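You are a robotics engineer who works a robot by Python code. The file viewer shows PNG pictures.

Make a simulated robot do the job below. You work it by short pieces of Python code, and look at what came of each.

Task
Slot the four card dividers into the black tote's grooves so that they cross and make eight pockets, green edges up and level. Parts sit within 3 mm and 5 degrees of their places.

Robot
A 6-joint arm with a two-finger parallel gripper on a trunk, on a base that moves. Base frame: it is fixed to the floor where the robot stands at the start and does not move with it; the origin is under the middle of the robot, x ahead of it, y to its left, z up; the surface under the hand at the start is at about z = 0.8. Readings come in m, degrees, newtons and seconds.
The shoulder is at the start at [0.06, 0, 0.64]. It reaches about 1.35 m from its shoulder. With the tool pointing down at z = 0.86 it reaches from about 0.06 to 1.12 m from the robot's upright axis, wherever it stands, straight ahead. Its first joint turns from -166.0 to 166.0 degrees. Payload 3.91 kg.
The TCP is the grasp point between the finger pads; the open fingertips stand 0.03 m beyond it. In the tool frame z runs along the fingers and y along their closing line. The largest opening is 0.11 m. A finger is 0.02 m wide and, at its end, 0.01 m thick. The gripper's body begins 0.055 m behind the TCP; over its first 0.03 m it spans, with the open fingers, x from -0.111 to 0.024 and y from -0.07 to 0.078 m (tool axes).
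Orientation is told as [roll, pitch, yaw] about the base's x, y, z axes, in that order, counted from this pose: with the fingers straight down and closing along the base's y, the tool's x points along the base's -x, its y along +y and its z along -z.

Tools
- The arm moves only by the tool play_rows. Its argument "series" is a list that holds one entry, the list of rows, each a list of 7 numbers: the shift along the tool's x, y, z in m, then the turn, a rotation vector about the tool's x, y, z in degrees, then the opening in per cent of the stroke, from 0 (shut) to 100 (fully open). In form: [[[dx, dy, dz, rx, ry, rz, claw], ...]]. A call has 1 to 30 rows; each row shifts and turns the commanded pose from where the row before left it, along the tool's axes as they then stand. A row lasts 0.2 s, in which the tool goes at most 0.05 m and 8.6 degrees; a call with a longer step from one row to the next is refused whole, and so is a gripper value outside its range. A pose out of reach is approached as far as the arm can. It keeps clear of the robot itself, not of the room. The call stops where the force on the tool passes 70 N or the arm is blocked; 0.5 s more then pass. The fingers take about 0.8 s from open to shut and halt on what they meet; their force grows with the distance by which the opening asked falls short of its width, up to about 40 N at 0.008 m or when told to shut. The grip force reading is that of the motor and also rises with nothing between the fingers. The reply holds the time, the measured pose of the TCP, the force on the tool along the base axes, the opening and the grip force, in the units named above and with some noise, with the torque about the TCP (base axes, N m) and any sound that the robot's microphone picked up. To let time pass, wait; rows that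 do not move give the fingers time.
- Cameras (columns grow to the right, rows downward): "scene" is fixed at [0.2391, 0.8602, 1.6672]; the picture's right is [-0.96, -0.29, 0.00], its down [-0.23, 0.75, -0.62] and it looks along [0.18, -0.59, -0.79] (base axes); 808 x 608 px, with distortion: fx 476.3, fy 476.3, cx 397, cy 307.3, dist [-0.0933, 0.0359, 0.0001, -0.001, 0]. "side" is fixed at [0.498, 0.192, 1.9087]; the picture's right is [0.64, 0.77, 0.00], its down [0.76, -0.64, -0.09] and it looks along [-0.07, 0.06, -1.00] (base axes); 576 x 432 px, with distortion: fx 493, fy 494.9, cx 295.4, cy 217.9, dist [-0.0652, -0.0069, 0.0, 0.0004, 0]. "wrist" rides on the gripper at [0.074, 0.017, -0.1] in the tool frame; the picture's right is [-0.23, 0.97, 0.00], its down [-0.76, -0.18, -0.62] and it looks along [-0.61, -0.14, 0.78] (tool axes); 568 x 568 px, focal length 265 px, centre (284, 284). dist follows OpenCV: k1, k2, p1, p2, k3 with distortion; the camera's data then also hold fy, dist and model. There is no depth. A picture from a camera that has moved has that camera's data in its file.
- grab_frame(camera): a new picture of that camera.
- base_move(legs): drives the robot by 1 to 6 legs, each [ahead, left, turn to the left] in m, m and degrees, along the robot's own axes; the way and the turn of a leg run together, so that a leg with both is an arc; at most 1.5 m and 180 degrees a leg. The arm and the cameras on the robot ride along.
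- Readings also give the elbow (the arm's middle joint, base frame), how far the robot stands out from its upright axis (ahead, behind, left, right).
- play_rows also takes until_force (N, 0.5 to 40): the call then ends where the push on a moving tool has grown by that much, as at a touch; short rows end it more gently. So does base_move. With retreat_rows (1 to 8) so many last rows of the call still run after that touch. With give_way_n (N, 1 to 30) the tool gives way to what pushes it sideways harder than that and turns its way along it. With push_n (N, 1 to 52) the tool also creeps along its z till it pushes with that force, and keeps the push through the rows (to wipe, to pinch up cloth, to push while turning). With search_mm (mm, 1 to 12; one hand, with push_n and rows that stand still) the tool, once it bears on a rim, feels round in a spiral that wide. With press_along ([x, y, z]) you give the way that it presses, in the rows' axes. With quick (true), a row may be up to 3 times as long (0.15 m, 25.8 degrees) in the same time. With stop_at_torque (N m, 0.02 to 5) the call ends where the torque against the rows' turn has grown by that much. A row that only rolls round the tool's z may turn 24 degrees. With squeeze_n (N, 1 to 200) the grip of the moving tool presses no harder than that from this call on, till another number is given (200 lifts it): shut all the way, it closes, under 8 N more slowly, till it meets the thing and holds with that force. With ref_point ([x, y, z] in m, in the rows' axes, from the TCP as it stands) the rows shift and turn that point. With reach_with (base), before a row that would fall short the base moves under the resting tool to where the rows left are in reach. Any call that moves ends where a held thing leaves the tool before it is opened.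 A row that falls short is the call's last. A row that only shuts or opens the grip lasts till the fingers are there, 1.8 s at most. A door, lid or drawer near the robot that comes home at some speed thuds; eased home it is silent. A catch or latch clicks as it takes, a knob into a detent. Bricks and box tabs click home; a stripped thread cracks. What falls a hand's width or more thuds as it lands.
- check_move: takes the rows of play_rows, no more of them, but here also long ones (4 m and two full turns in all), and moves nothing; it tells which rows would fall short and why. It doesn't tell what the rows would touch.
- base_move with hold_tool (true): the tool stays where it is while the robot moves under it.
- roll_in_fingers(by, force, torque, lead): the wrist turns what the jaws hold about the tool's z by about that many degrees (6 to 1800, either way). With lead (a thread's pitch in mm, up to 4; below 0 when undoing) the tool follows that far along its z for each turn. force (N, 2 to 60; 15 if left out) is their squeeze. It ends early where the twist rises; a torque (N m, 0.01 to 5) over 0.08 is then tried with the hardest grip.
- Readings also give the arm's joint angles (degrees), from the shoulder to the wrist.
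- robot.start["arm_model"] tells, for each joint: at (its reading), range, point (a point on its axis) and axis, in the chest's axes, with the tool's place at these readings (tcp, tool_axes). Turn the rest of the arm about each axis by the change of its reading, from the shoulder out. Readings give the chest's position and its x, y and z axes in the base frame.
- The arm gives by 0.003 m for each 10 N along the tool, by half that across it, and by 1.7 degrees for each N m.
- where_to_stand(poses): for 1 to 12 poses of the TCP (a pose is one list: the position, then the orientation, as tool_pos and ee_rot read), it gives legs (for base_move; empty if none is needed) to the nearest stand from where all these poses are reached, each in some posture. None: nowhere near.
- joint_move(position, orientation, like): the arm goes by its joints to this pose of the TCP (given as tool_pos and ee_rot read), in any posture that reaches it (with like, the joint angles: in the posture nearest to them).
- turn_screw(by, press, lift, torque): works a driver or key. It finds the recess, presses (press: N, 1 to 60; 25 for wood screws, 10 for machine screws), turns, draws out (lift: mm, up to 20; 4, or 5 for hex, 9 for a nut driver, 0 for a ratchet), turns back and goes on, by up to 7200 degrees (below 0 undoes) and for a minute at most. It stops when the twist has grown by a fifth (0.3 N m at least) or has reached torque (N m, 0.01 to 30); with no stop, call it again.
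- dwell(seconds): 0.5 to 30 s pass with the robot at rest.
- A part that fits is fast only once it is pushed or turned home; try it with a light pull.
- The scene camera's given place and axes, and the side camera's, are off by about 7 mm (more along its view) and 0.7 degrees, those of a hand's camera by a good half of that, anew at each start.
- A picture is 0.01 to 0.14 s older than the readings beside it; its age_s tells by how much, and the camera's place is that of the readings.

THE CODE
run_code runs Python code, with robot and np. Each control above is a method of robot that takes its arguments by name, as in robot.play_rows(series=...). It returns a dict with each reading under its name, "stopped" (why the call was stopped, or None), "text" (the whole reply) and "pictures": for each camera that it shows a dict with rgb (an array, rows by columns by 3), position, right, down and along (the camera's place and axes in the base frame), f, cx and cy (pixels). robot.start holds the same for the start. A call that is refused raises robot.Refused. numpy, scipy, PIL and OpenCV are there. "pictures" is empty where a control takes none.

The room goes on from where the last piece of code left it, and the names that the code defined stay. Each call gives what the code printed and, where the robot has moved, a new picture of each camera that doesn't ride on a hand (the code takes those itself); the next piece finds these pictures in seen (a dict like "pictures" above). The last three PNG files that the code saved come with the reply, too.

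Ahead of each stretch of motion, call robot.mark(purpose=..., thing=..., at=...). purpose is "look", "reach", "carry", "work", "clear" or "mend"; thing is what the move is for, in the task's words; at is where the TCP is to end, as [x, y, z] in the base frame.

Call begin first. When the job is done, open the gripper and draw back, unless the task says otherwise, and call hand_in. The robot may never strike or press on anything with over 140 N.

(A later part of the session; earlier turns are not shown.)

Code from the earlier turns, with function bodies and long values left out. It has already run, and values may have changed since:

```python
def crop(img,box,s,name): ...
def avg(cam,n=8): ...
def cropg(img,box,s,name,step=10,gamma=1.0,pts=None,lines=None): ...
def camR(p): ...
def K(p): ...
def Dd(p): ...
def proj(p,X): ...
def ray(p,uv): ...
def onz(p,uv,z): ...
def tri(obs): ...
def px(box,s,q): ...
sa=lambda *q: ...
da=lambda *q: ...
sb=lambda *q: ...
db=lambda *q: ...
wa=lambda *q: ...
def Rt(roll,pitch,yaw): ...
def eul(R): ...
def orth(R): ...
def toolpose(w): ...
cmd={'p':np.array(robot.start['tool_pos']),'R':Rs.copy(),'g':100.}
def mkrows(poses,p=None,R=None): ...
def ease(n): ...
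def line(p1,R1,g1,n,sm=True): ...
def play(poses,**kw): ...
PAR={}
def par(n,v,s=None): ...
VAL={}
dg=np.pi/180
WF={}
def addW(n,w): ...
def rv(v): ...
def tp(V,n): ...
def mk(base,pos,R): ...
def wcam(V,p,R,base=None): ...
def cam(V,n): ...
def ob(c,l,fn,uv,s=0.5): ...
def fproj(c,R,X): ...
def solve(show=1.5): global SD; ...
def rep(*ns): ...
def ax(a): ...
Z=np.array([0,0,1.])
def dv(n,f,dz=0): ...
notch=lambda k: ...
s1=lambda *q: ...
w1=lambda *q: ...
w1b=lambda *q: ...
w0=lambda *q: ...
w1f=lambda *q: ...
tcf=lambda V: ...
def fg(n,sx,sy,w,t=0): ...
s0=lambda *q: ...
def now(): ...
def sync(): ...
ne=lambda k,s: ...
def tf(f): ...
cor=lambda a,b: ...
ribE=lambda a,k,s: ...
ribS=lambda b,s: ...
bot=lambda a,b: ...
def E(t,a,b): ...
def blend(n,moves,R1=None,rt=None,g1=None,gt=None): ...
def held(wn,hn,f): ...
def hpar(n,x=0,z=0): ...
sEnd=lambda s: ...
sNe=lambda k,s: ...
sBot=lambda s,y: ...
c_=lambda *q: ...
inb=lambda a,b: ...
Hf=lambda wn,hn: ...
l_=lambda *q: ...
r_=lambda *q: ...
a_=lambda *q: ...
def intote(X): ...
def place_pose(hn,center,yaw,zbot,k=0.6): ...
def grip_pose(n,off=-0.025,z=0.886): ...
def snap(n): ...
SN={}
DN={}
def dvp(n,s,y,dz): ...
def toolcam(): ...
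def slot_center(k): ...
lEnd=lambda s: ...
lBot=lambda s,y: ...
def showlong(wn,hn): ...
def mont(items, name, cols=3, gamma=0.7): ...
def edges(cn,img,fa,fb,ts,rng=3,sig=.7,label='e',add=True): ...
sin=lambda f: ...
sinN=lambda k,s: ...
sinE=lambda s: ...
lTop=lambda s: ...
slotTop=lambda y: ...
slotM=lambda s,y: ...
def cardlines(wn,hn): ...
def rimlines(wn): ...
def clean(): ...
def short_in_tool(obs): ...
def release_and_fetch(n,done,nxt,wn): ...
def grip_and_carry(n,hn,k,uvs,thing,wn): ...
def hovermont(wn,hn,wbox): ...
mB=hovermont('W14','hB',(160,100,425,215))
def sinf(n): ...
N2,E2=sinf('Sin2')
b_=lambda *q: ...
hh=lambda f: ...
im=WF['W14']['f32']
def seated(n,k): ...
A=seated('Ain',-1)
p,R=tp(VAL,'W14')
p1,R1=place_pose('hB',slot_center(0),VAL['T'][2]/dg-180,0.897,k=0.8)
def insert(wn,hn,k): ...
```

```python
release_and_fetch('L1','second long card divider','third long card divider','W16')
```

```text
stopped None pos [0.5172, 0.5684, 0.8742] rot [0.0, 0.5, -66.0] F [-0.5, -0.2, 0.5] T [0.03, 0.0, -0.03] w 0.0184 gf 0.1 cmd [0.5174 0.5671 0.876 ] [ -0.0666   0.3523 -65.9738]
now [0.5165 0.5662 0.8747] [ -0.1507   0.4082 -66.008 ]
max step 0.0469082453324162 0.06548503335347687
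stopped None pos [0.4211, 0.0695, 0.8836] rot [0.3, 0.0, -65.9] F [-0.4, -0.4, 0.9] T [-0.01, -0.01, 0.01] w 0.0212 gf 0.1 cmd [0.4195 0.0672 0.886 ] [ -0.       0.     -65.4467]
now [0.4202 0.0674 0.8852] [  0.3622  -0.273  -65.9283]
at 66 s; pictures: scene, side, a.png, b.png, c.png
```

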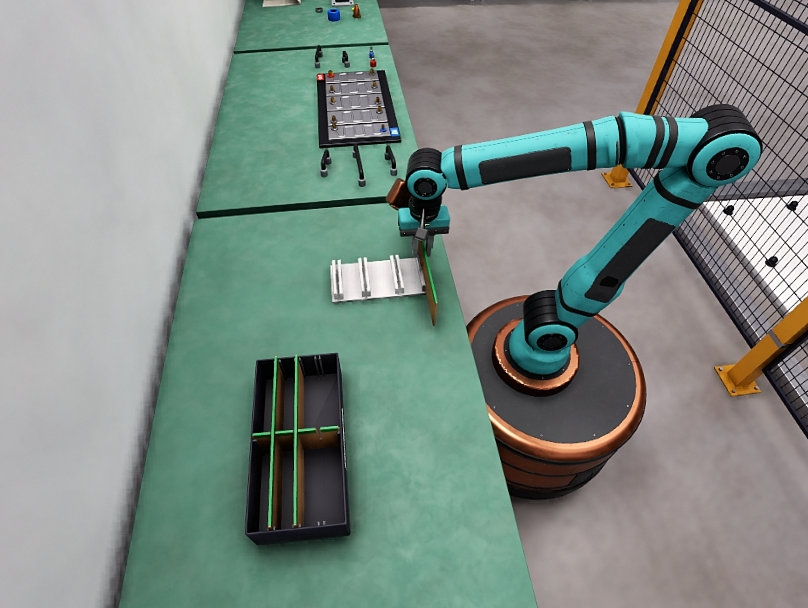

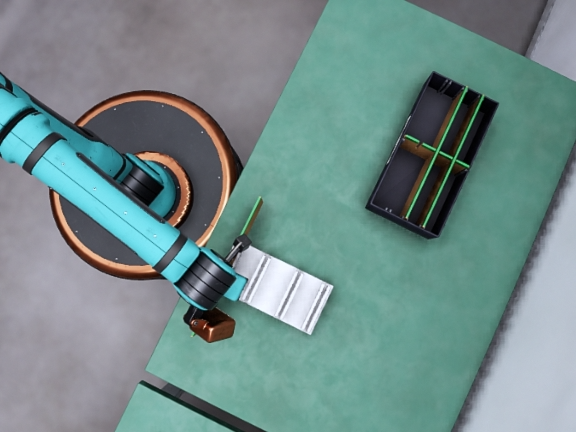

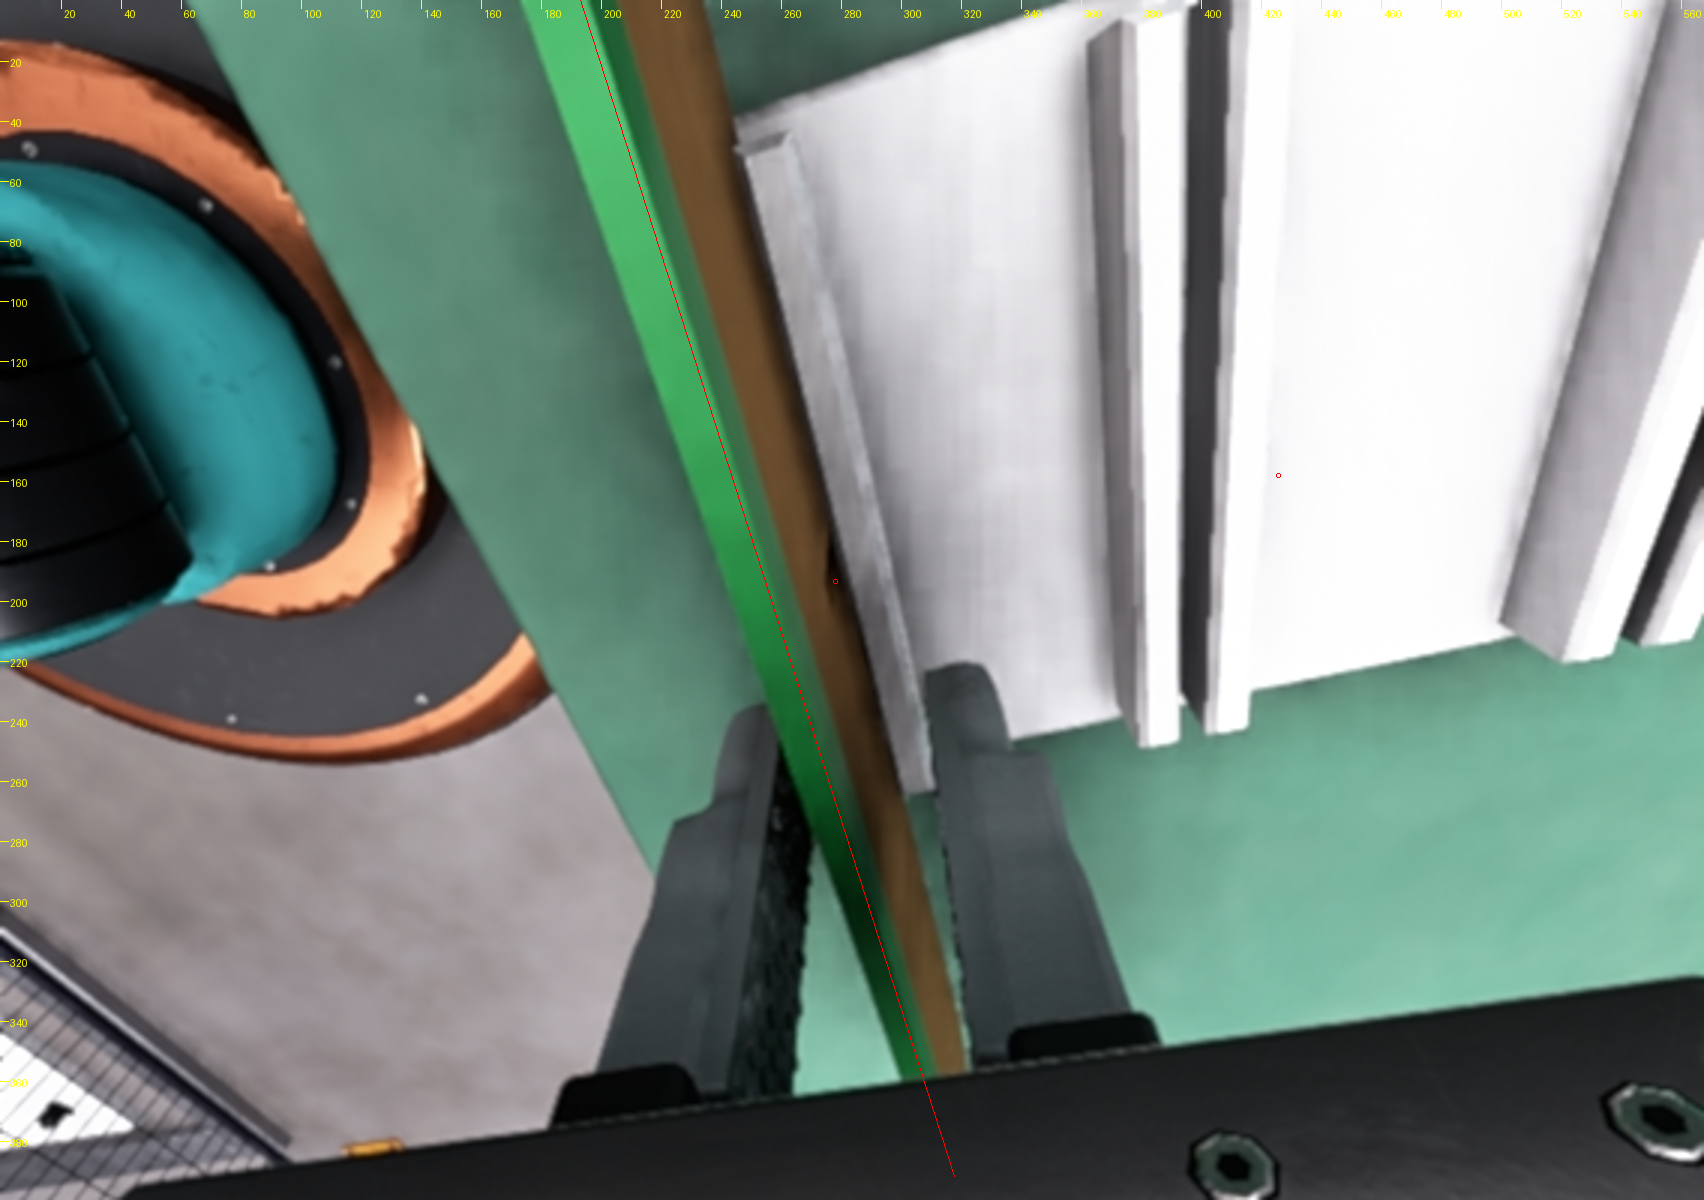

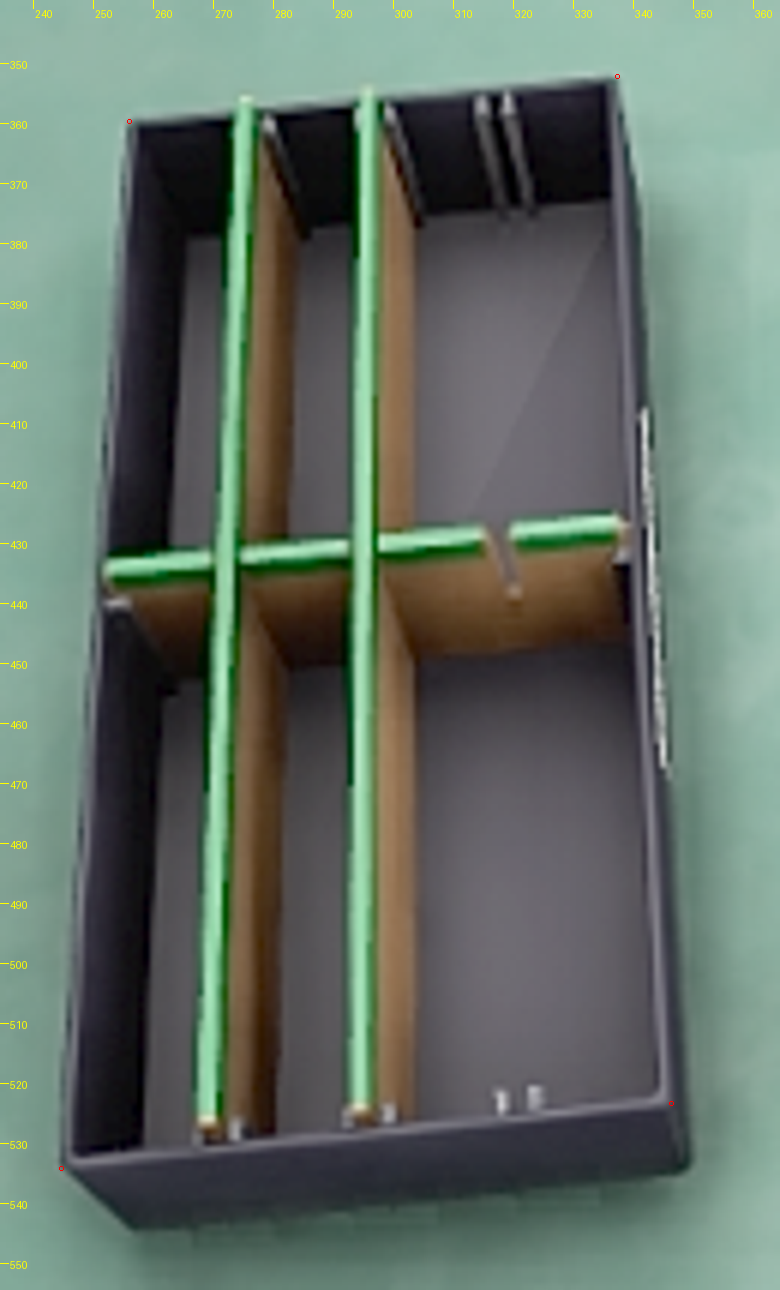

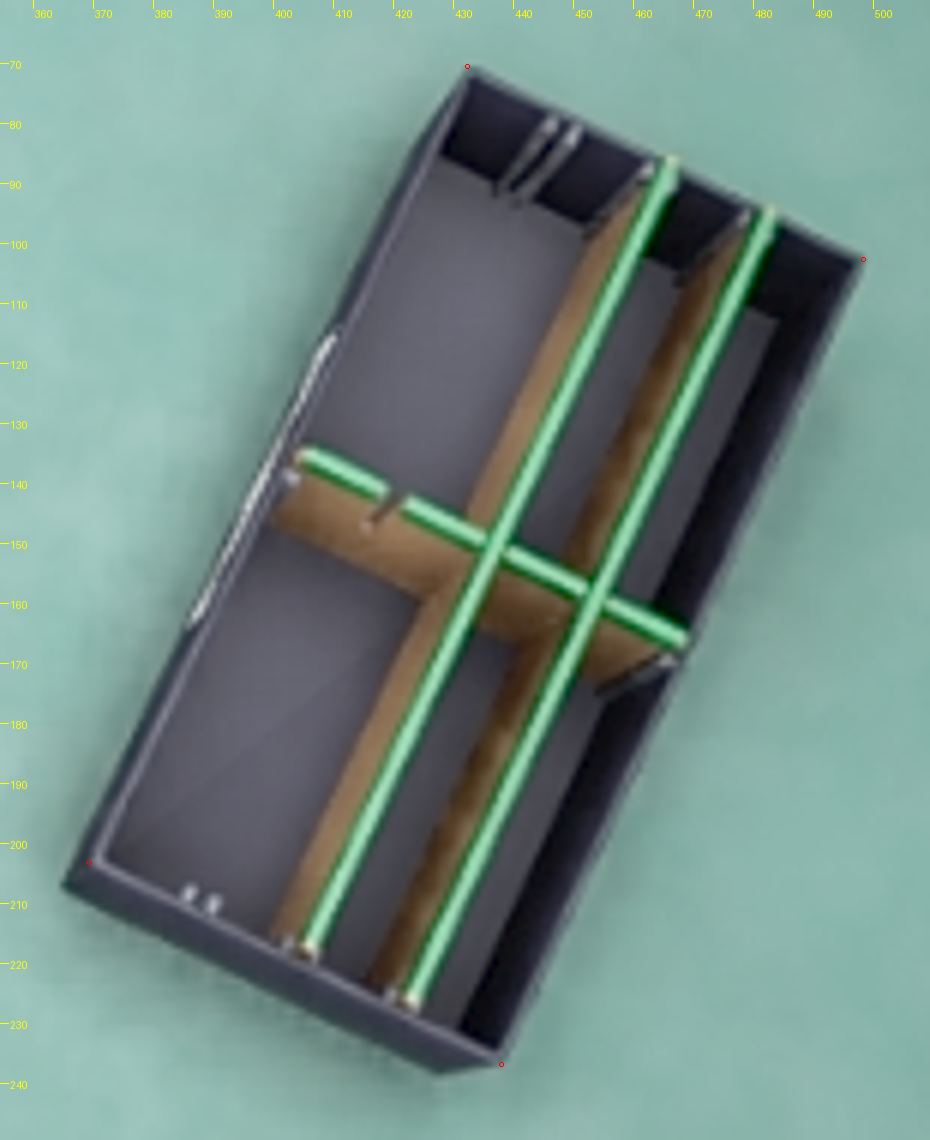

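```python
def grip_and_carry(n,hn,k,uvs,thing,wn):
    tcam=toolcam(); zt=cmd['p'][2]-VAL['ztop'][0]
    q=[onz(tcam,uv,zt) for uv in uvs]; y0=np.interp(0,[q[1][0],q[0][0]],[q[1][1],q[0][1]]); print(q,y0)
    pg=cmd['p']+cmd['R']@np.array([0,y0-0.0003,0]); Rg=grip_pose(n)[1]
    play([(pg,Rg,14),(pg,Rg,0)])
    p,R=now(); c=R.T@(np.r_[VAL[n][:2],VAL['ztop']]-p); print('in hand',c,eul(R))
    hpar(hn,c[0],c[2]); VAL[hn]=PAR[hn][0].copy(); VAL[hn][1]=0.0003; VAL[hn][4]=R[2,0]
    PAR[hn][1][[0,2]]=.002; PAR[hn][0][4]=R[2,0]; PAR[hn][1][4]=.25*dg
    print('card axis in base',(R@rv(VAL[hn][3:]))[:,0])
    p1,R1=place_pose(hn,slot_center(k),VAL['T'][2]/dg-180,0.900)
    robot.mark(purpose='carry',thing=thing,at=list(p1-Z*0.095))
    r=play(line(pg+Z*0.03,cmd['R'],0,6,sm=False),until_force=15)
    if r['stopped']: return
    sync(); d=p1-cmd['p']
    play(blend(25,[([0,0,0.09],0,7),([d[0],d[1],0],3,23),([0,0,d[2]-0.09],19,25)],R1,(10,12)))
    snap(wn); showlong(wn,hn)
grip_and_carry('L1','hC',1,[w1f(555,0),w1f(917,1080)],'third long card divider','W17')
```

```text
[array([ 0.0831, -0.0032, -0.0087]), array([-0.0431, -0.0015, -0.0087])] -0.0020583287862225566
stopped None pos [0.4174, 0.0689, 0.8845] rot [-0.2, 0.4, -65.5] F [0.4, 0.0, 0.0] T [-0.01, -0.03, 0.01] w 0.0032 gf 39.7 cmd [0.4181 0.0664 0.8852] [  0.       0.     -65.4467]
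in hand [ 0.0237  0.002  -0.0082] [ -0.1211   0.3474 -65.5132]
card axis in base [-0.4144  0.91    0.0121]
stopped None pos [0.4172, 0.0687, 0.9154] rot [-0.3, 0.5, -65.5] F [-0.5, -0.4, 0.3] T [0.01, -0.02, -0.01] w 0.003 gf 39.4 cmd [0.4181 0.0664 0.9152] [  0.       0.     -65.4467]
now [0.4175 0.0671 0.9153] [ -0.1587   0.3851 -65.5442]
max step 0.038258549595231124 0.4340010199419477
stopped None pos [0.4773, 0.5539, 0.9759] rot [-0.1, -0.5, -65.4] F [0.0, -0.3, -0.5] T [-0.01, 0.02, 0.02] w 0.003 gf 40.0 cmd [0.4813 0.552  0.9767] [ -0.      -0.3474 -65.982 ]
now [0.4779 0.5537 0.9767] [  0.0875  -0.6422 -65.6059]
at 74 s; pictures: scene, side, a.png, b.png, c.png
```

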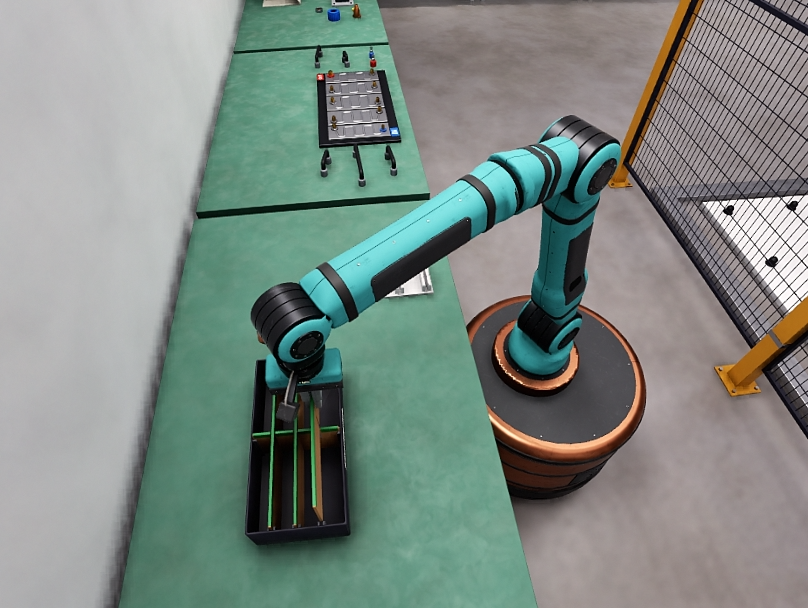

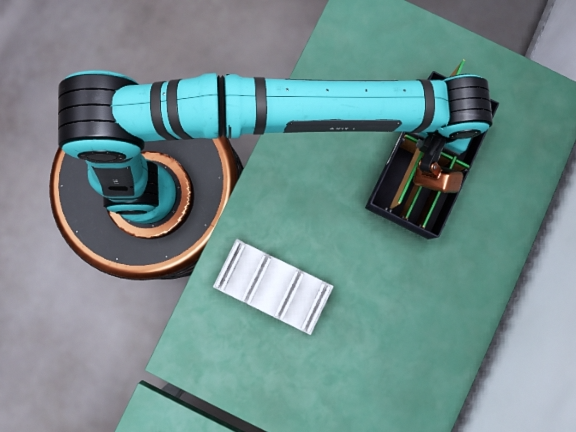

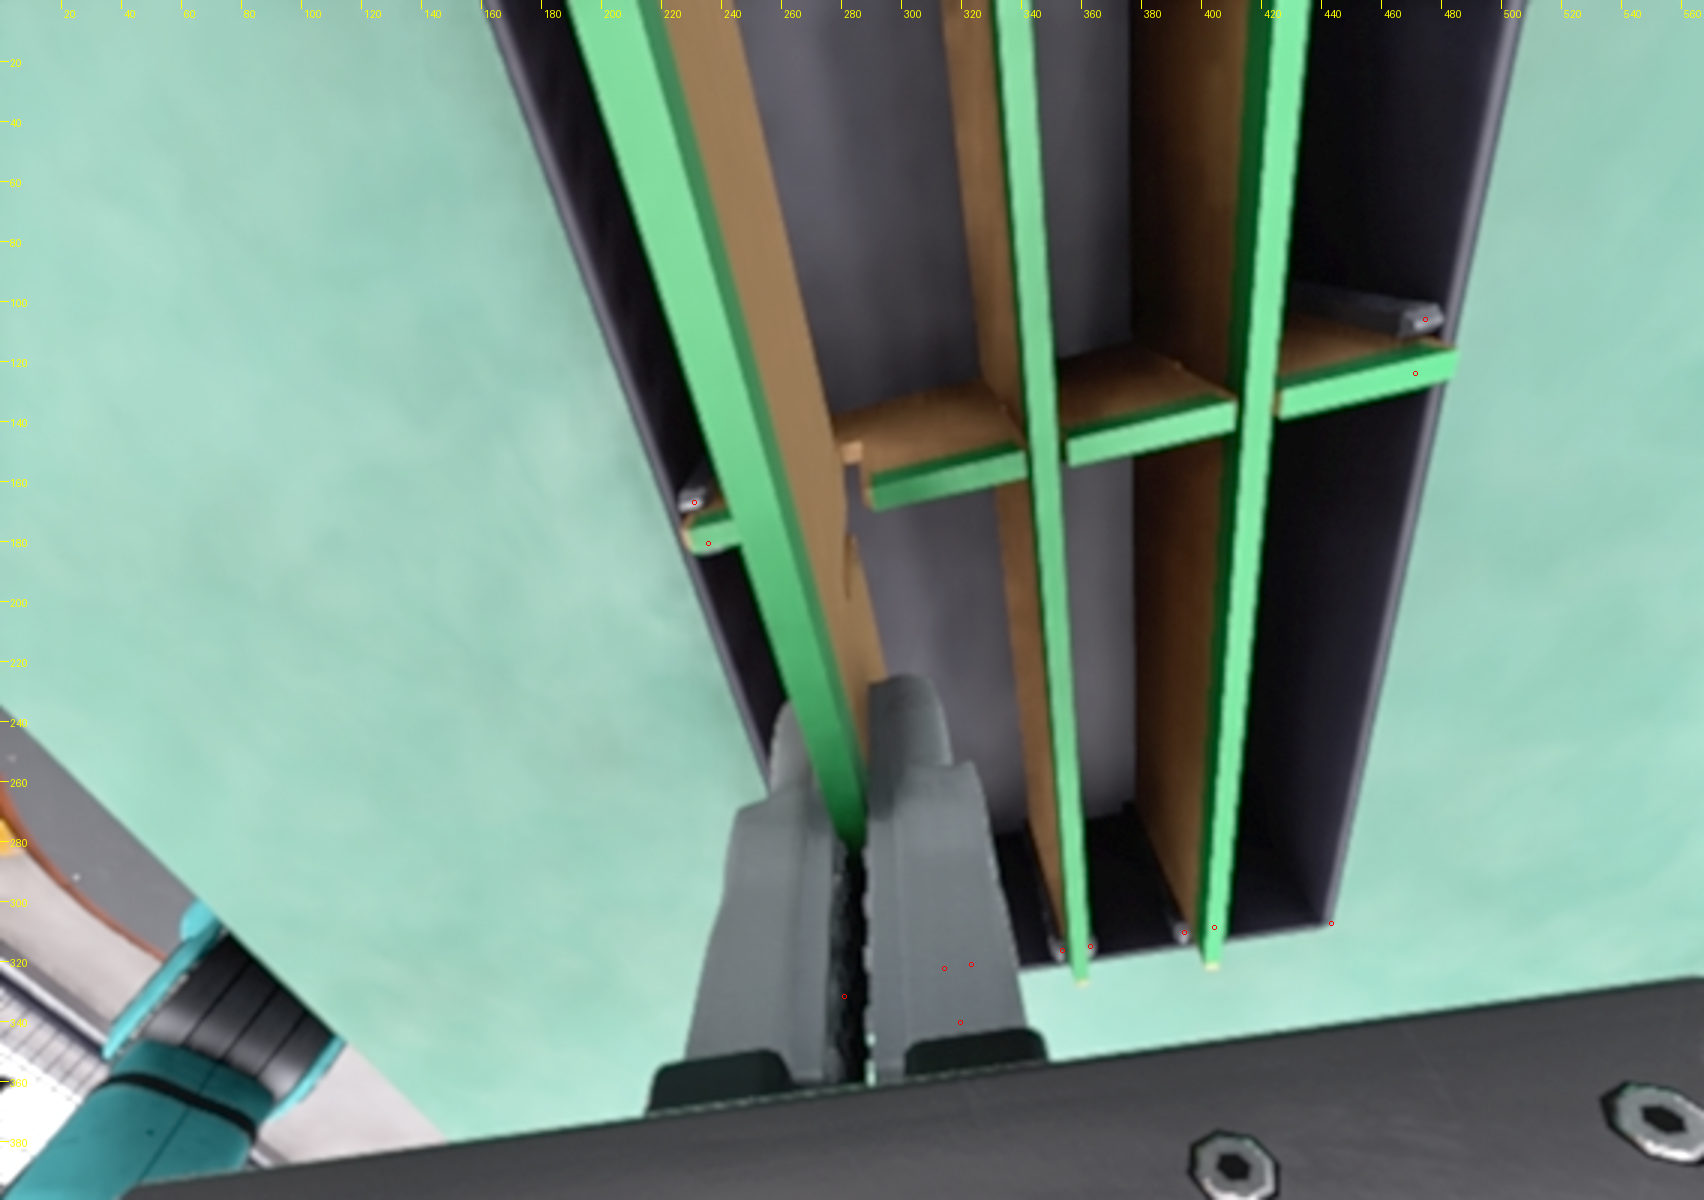

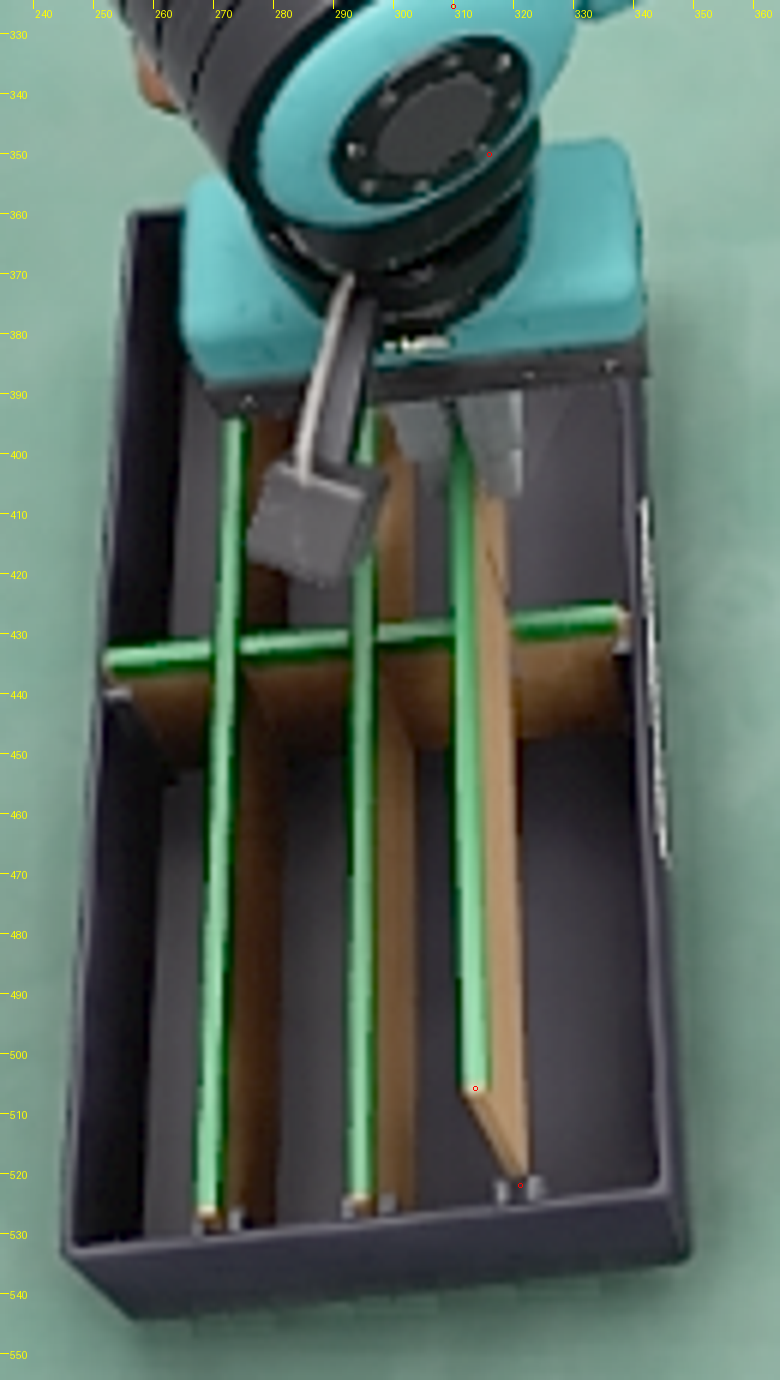

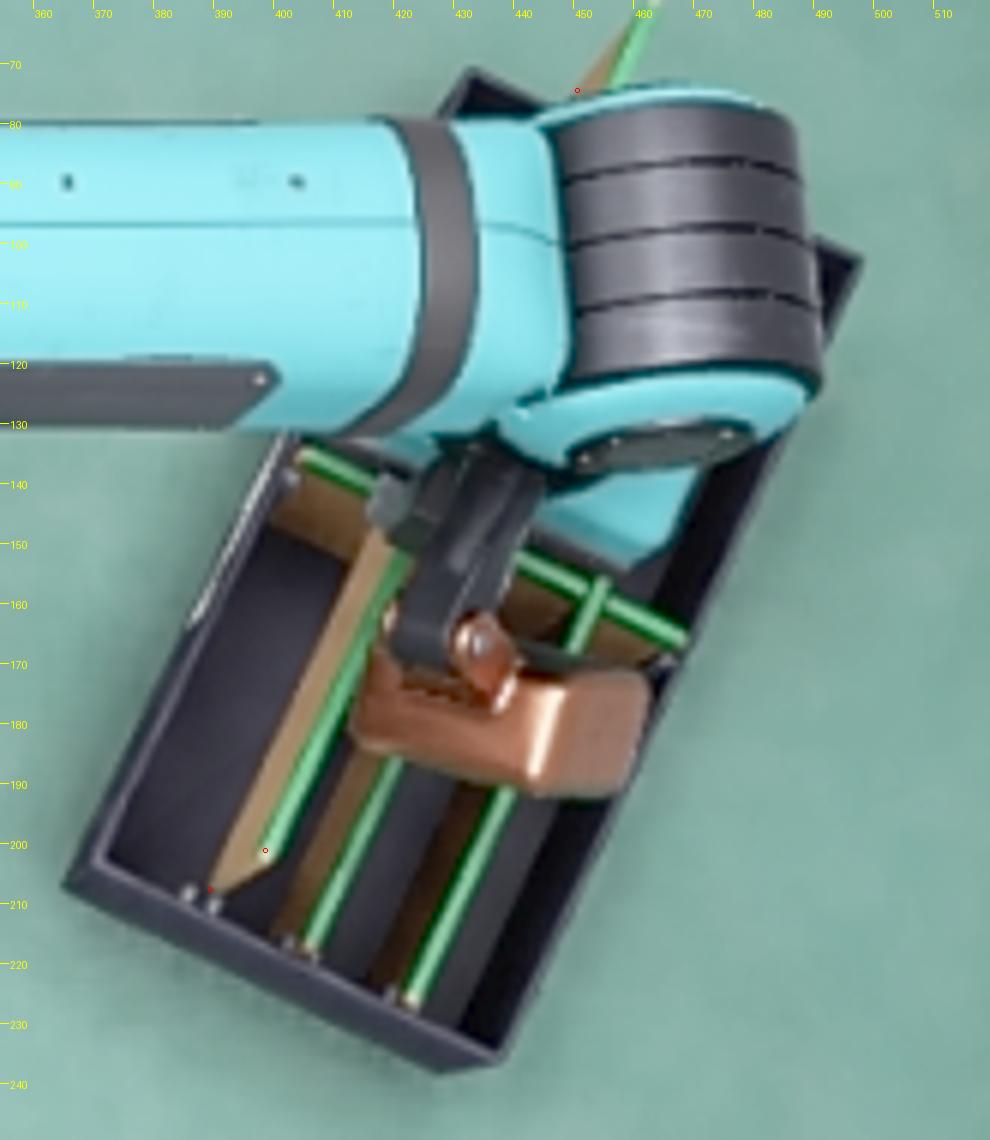

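```python
PAR['hC'][0][4]*=-1; VAL['hC'][4]=PAR['hC'][0][4]; print(VAL['hC'])
mC=hovermont('W17','hC',(220,90,495,205))
cropg(WF['W17']['rgb'],(335,290,455,340),10,'c.png',gamma=.7)
```

```text
[ 0.0237  0.0003 -0.0082  0.     -0.0061  0.    ]
at 74 s; pictures: a.png, b.png, c.png
```

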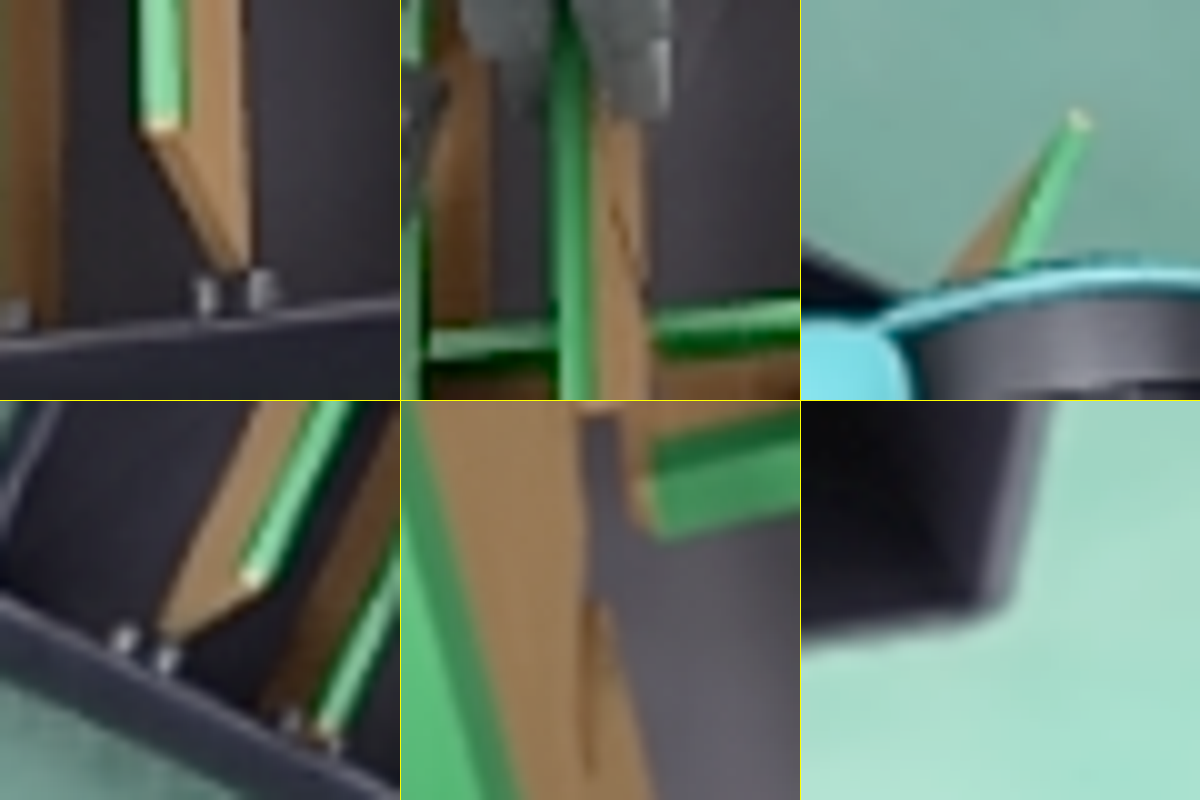

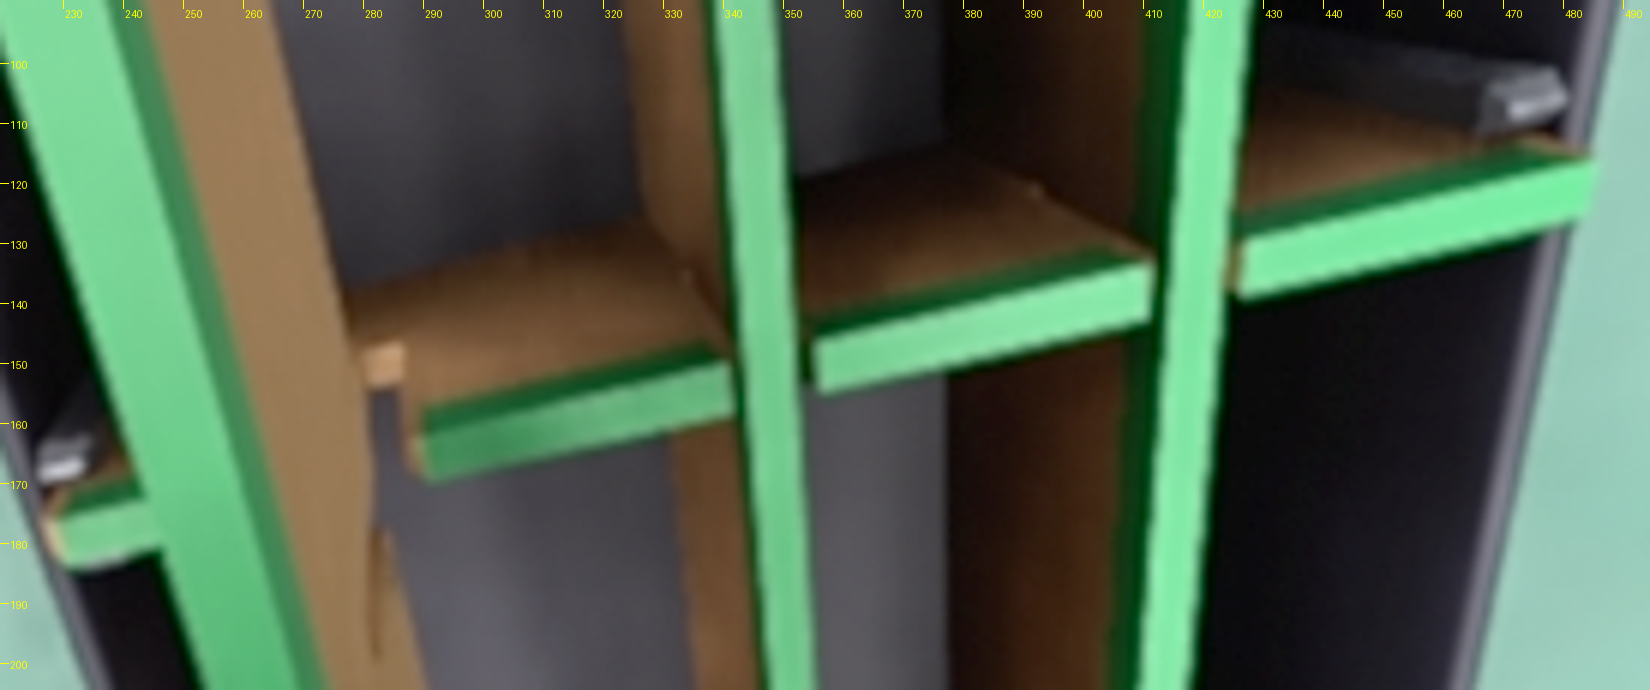

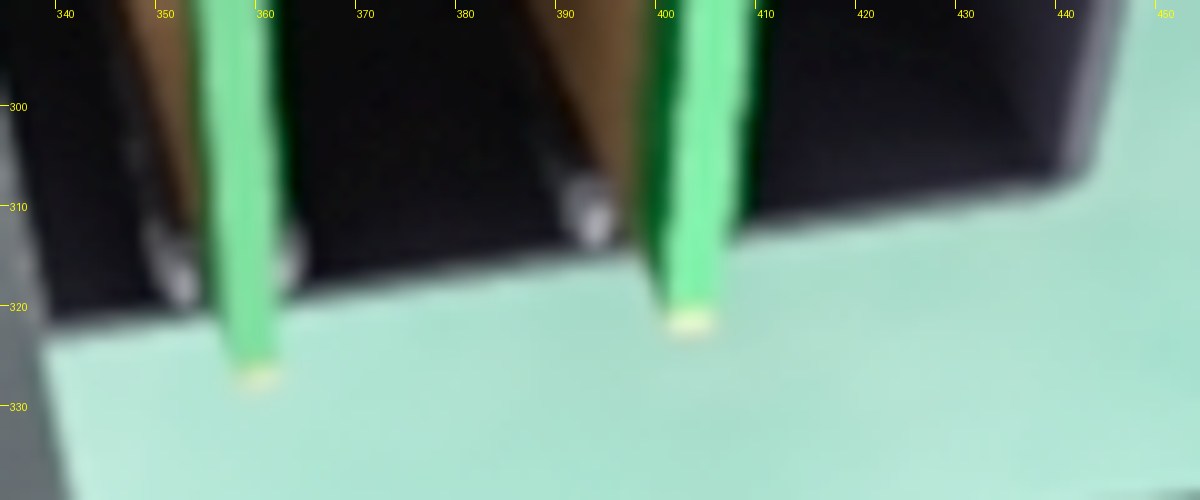

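```python
N3,E3=sinf('Sin3'); b_=lambda *q:px((220,90),6,q); e_=lambda *q:px((335,290),10,q)
for f,uv in [(E3(1),b_(61,540)),(N3(1,-1),b_(426,460)),(N3(0,1),b_(732,387)),(N3(0,-1),b_(816,368)),(N3(-1,1),b_(1152,289)),(N3(-1,-1),b_(1242,270)),(E3(-1),b_(1592,188)),(ribS(1,1),b_(61,467)),(ribS(-1,1),b_(1531,102)),(ribE(-1,0,1),e_(183,286)),(ribE(-1,-1,1),e_(594,224))]: ob('W17','sin',f,uv,.6)
ob('W17','T1',cor(-1,-1),mC(1010,617),.7)
hh=lambda f:held('W17','hC',f)
ob('scene','C',hh(lTop(1)),mC(162,124),.4);ob('scene','C',hh(lBot(1,0)),mC(237,272),.6);ob('scene','Cslot',hh(slotTop(-1)),mC(611,197),.8)
ob('side','C',hh(lTop(1)),mC(1080,120),.4);ob('side','C',hh(lTop(-1)),mC(252,578),.4);ob('side','C',hh(lBot(-1,0)),mC(165,642),.7)
ob('W17','Cslot',hh(slotM(-1,1)),mC(607,595),.8);ob('W17','Cslot',hh(slotM(1,1)),mC(590,515),1.5)
cardlines('W17','hC')
im=WF['W17']['f32']
edges('W17',im,cor(-1,1),cor(1,1),[.33,.4,.45,.6,.68],label='rim+');edges('W17',im,cor(-1,-1),cor(1,-1),[.05,.25,.4,.55,.6],label='rim-')
A=seated('Ain2',-1); VAL['Ain2']=VAL['Ain'].copy(); B=seated('Bin',0); VAL['Bin']=VAL['Ain'].copy()
for y in (1,-1):
    edges('W17',im,A(-1,y),A(1,y),[.1,.25,.4,.55,.62],rng=2,label='Atop');edges('W17',im,B(-1,y),B(1,y),[.1,.25,.4,.55,.62],rng=2,label='Btop')
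ob('W17','Aend',A(-1,0),e_(690,310),.6);ob('W17','Bend',B(-1,0),e_(256,366),.6)
for F_,a,b,c,d in [(A,(207,1121),(245,98),(770,209),(411,1002)),(B,(360,1109),(368,89),(670,159),(309,951))]:
    ob('scene','end',F_(1.005,0),sb(*a),.5);ob('scene','end',F_(-1,0),sb(*b),.6);ob('side','end',F_(1.005,0),db(*c),.5);ob('side','end',F_(-1.005,0),db(*d),.5)
clean(); solve(); rep('T','zrim','Sin','Sin3','Ain','Ain2','Bin','hC','eW17'); print(VAL['T'][2]/dg)
for f in (lBot(1,0),lBot(-1,0),lEnd(1),lEnd(-1)): print(intote(hh(f)(VAL)))
p,R=tp(VAL,'W17');print(p,eul(R))
p1,R1=place_pose('hC',slot_center(1),VAL['T'][2]/dg-180,0.897,k=0.8);print(p1,eul(R1))
```

```text
topL [np.float64(2.57), np.float64(2.3), np.float64(1.98), np.float64(1.17)]
topR [np.float64(1.93), np.float64(1.66), np.float64(1.41), np.float64(1.25)]
bot [np.float64(0.9), np.float64(0.62), np.float64(0.47), np.float64(0.38), np.float64(0.39)]
rim+ [np.float64(-1.51), np.float64(-1.59), np.float64(-1.59), np.float64(-1.71), np.float64(-1.88)]
rim- [np.float64(0.41), np.float64(0.55), np.float64(0.78), np.float64(0.88), np.float64(0.89)]
Atop [np.float64(-0.46), np.float64(-0.63), np.float64(-0.55), np.float64(-0.54), np.float64(-0.47)]
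Btop [np.float64(-1.21), np.float64(-1.25), np.float64(-1.22), np.float64(-1.41), np.float64(-1.32)]
Atop [np.float64(0.62), np.float64(0.55), np.float64(0.69), np.float64(0.38), np.float64(0.43)]
Btop [np.float64(-0.17), np.float64(-0.41), np.float64(-0.79), np.float64(-0.66), np.float64(-0.83)]
  res side Sa [-0.26  0.8 ]
  res side tc [-1.55 -0.01]
  res W4 card0 [ 1.64 -0.06]
  res side card [0.04 0.84]
  res W4 T2 [-1.68 -0.58]
cost 76.87976101089804 n 575
T [0.5083 0.5901 1.9901] +- [0.0006 0.0006 0.0018]
zrim [0.8777] +- [0.0012]
Sin [-0.0002 -0.0003 -0.0008  0.0119] +- [0.0003 0.0003 0.0028 0.0005]
Sin3 [-0.0002 -0.0001  0.0069] +- [0.0003 0.0002 0.0028]
Ain [-0.0006  0.0002  0.0004  0.0129 -0.    ] +- [0.0005 0.0003 0.0021 0.0011 0.0061]
Ain2 [-0.0005 -0.0001  0.0018  0.0123  0.0033] +- [0.0005 0.0004 0.0023 0.0009 0.0054]
Bin [-0.      0.0002  0.0011  0.0116  0.0021] +- [0.0005 0.0002 0.002  0.0011 0.0061]
hC [ 0.0227  0.0001 -0.0094  0.0004 -0.0037 -0.001 ] +- [0.0006 0.0003 0.0012 0.0026 0.0035 0.0026]
eW17 [ 0.0007 -0.     -0.0012  0.0005  0.0008  0.001 ] +- [0.0006 0.0006 0.0006 0.0018 0.0018 0.0013]
114.02306031630825
[161.9198  43.3064  20.112 ]
[-160.926    40.575    24.6807]
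[161.3922  43.3449 104.816 ]
[-158.0027   40.6427  109.3359]
[0.4786 0.5537 0.9755] [  0.0555  -0.5962 -65.5505]
[0.4809 0.553  0.9722] [  0.0205   0.2145 -66.0353]
at 74 s; pictures: none, as the robot has not moved
```

```python
def insert(wn,hn,k):
    cmd['p'],cmd['R']=tp(VAL,wn)
    p1,R1=place_pose(hn,slot_center(k),VAL['T'][2]/dg-180,0.898,k=0.8)
    zs=np.linspace(0,0.898-0.799,21)
    print('expected seat z',p1[2]-(0.898-0.8055))
    r=play([(p1-Z*z,R1,0) for z in zs],until_force=10); return r
r=insert('W17','hC',1)
W18=snap('W18'); showlong('W18','hC')
```

```text
expected seat z 0.8806637294510977
stopped stopped in row 21: the force on the tool changed by as much as was asked; the commanded pose now lies on the row's line, as far along as the tool got pos [0.4794, 0.5539, 0.8817] rot [0.1, 0.0, -65.9] F [-0.1, 1.0, 1.8] T [-0.03, 0.02, 0.05] w 0.003 gf 40.5 cmd [0.4809 0.553  0.8742] [  0.0205   0.2145 -66.0353]
now [0.4789 0.5528 0.8821] [  0.1054  -0.1101 -66.0454]
at 79 s; pictures: scene, side, a.png, b.png, c.png
```

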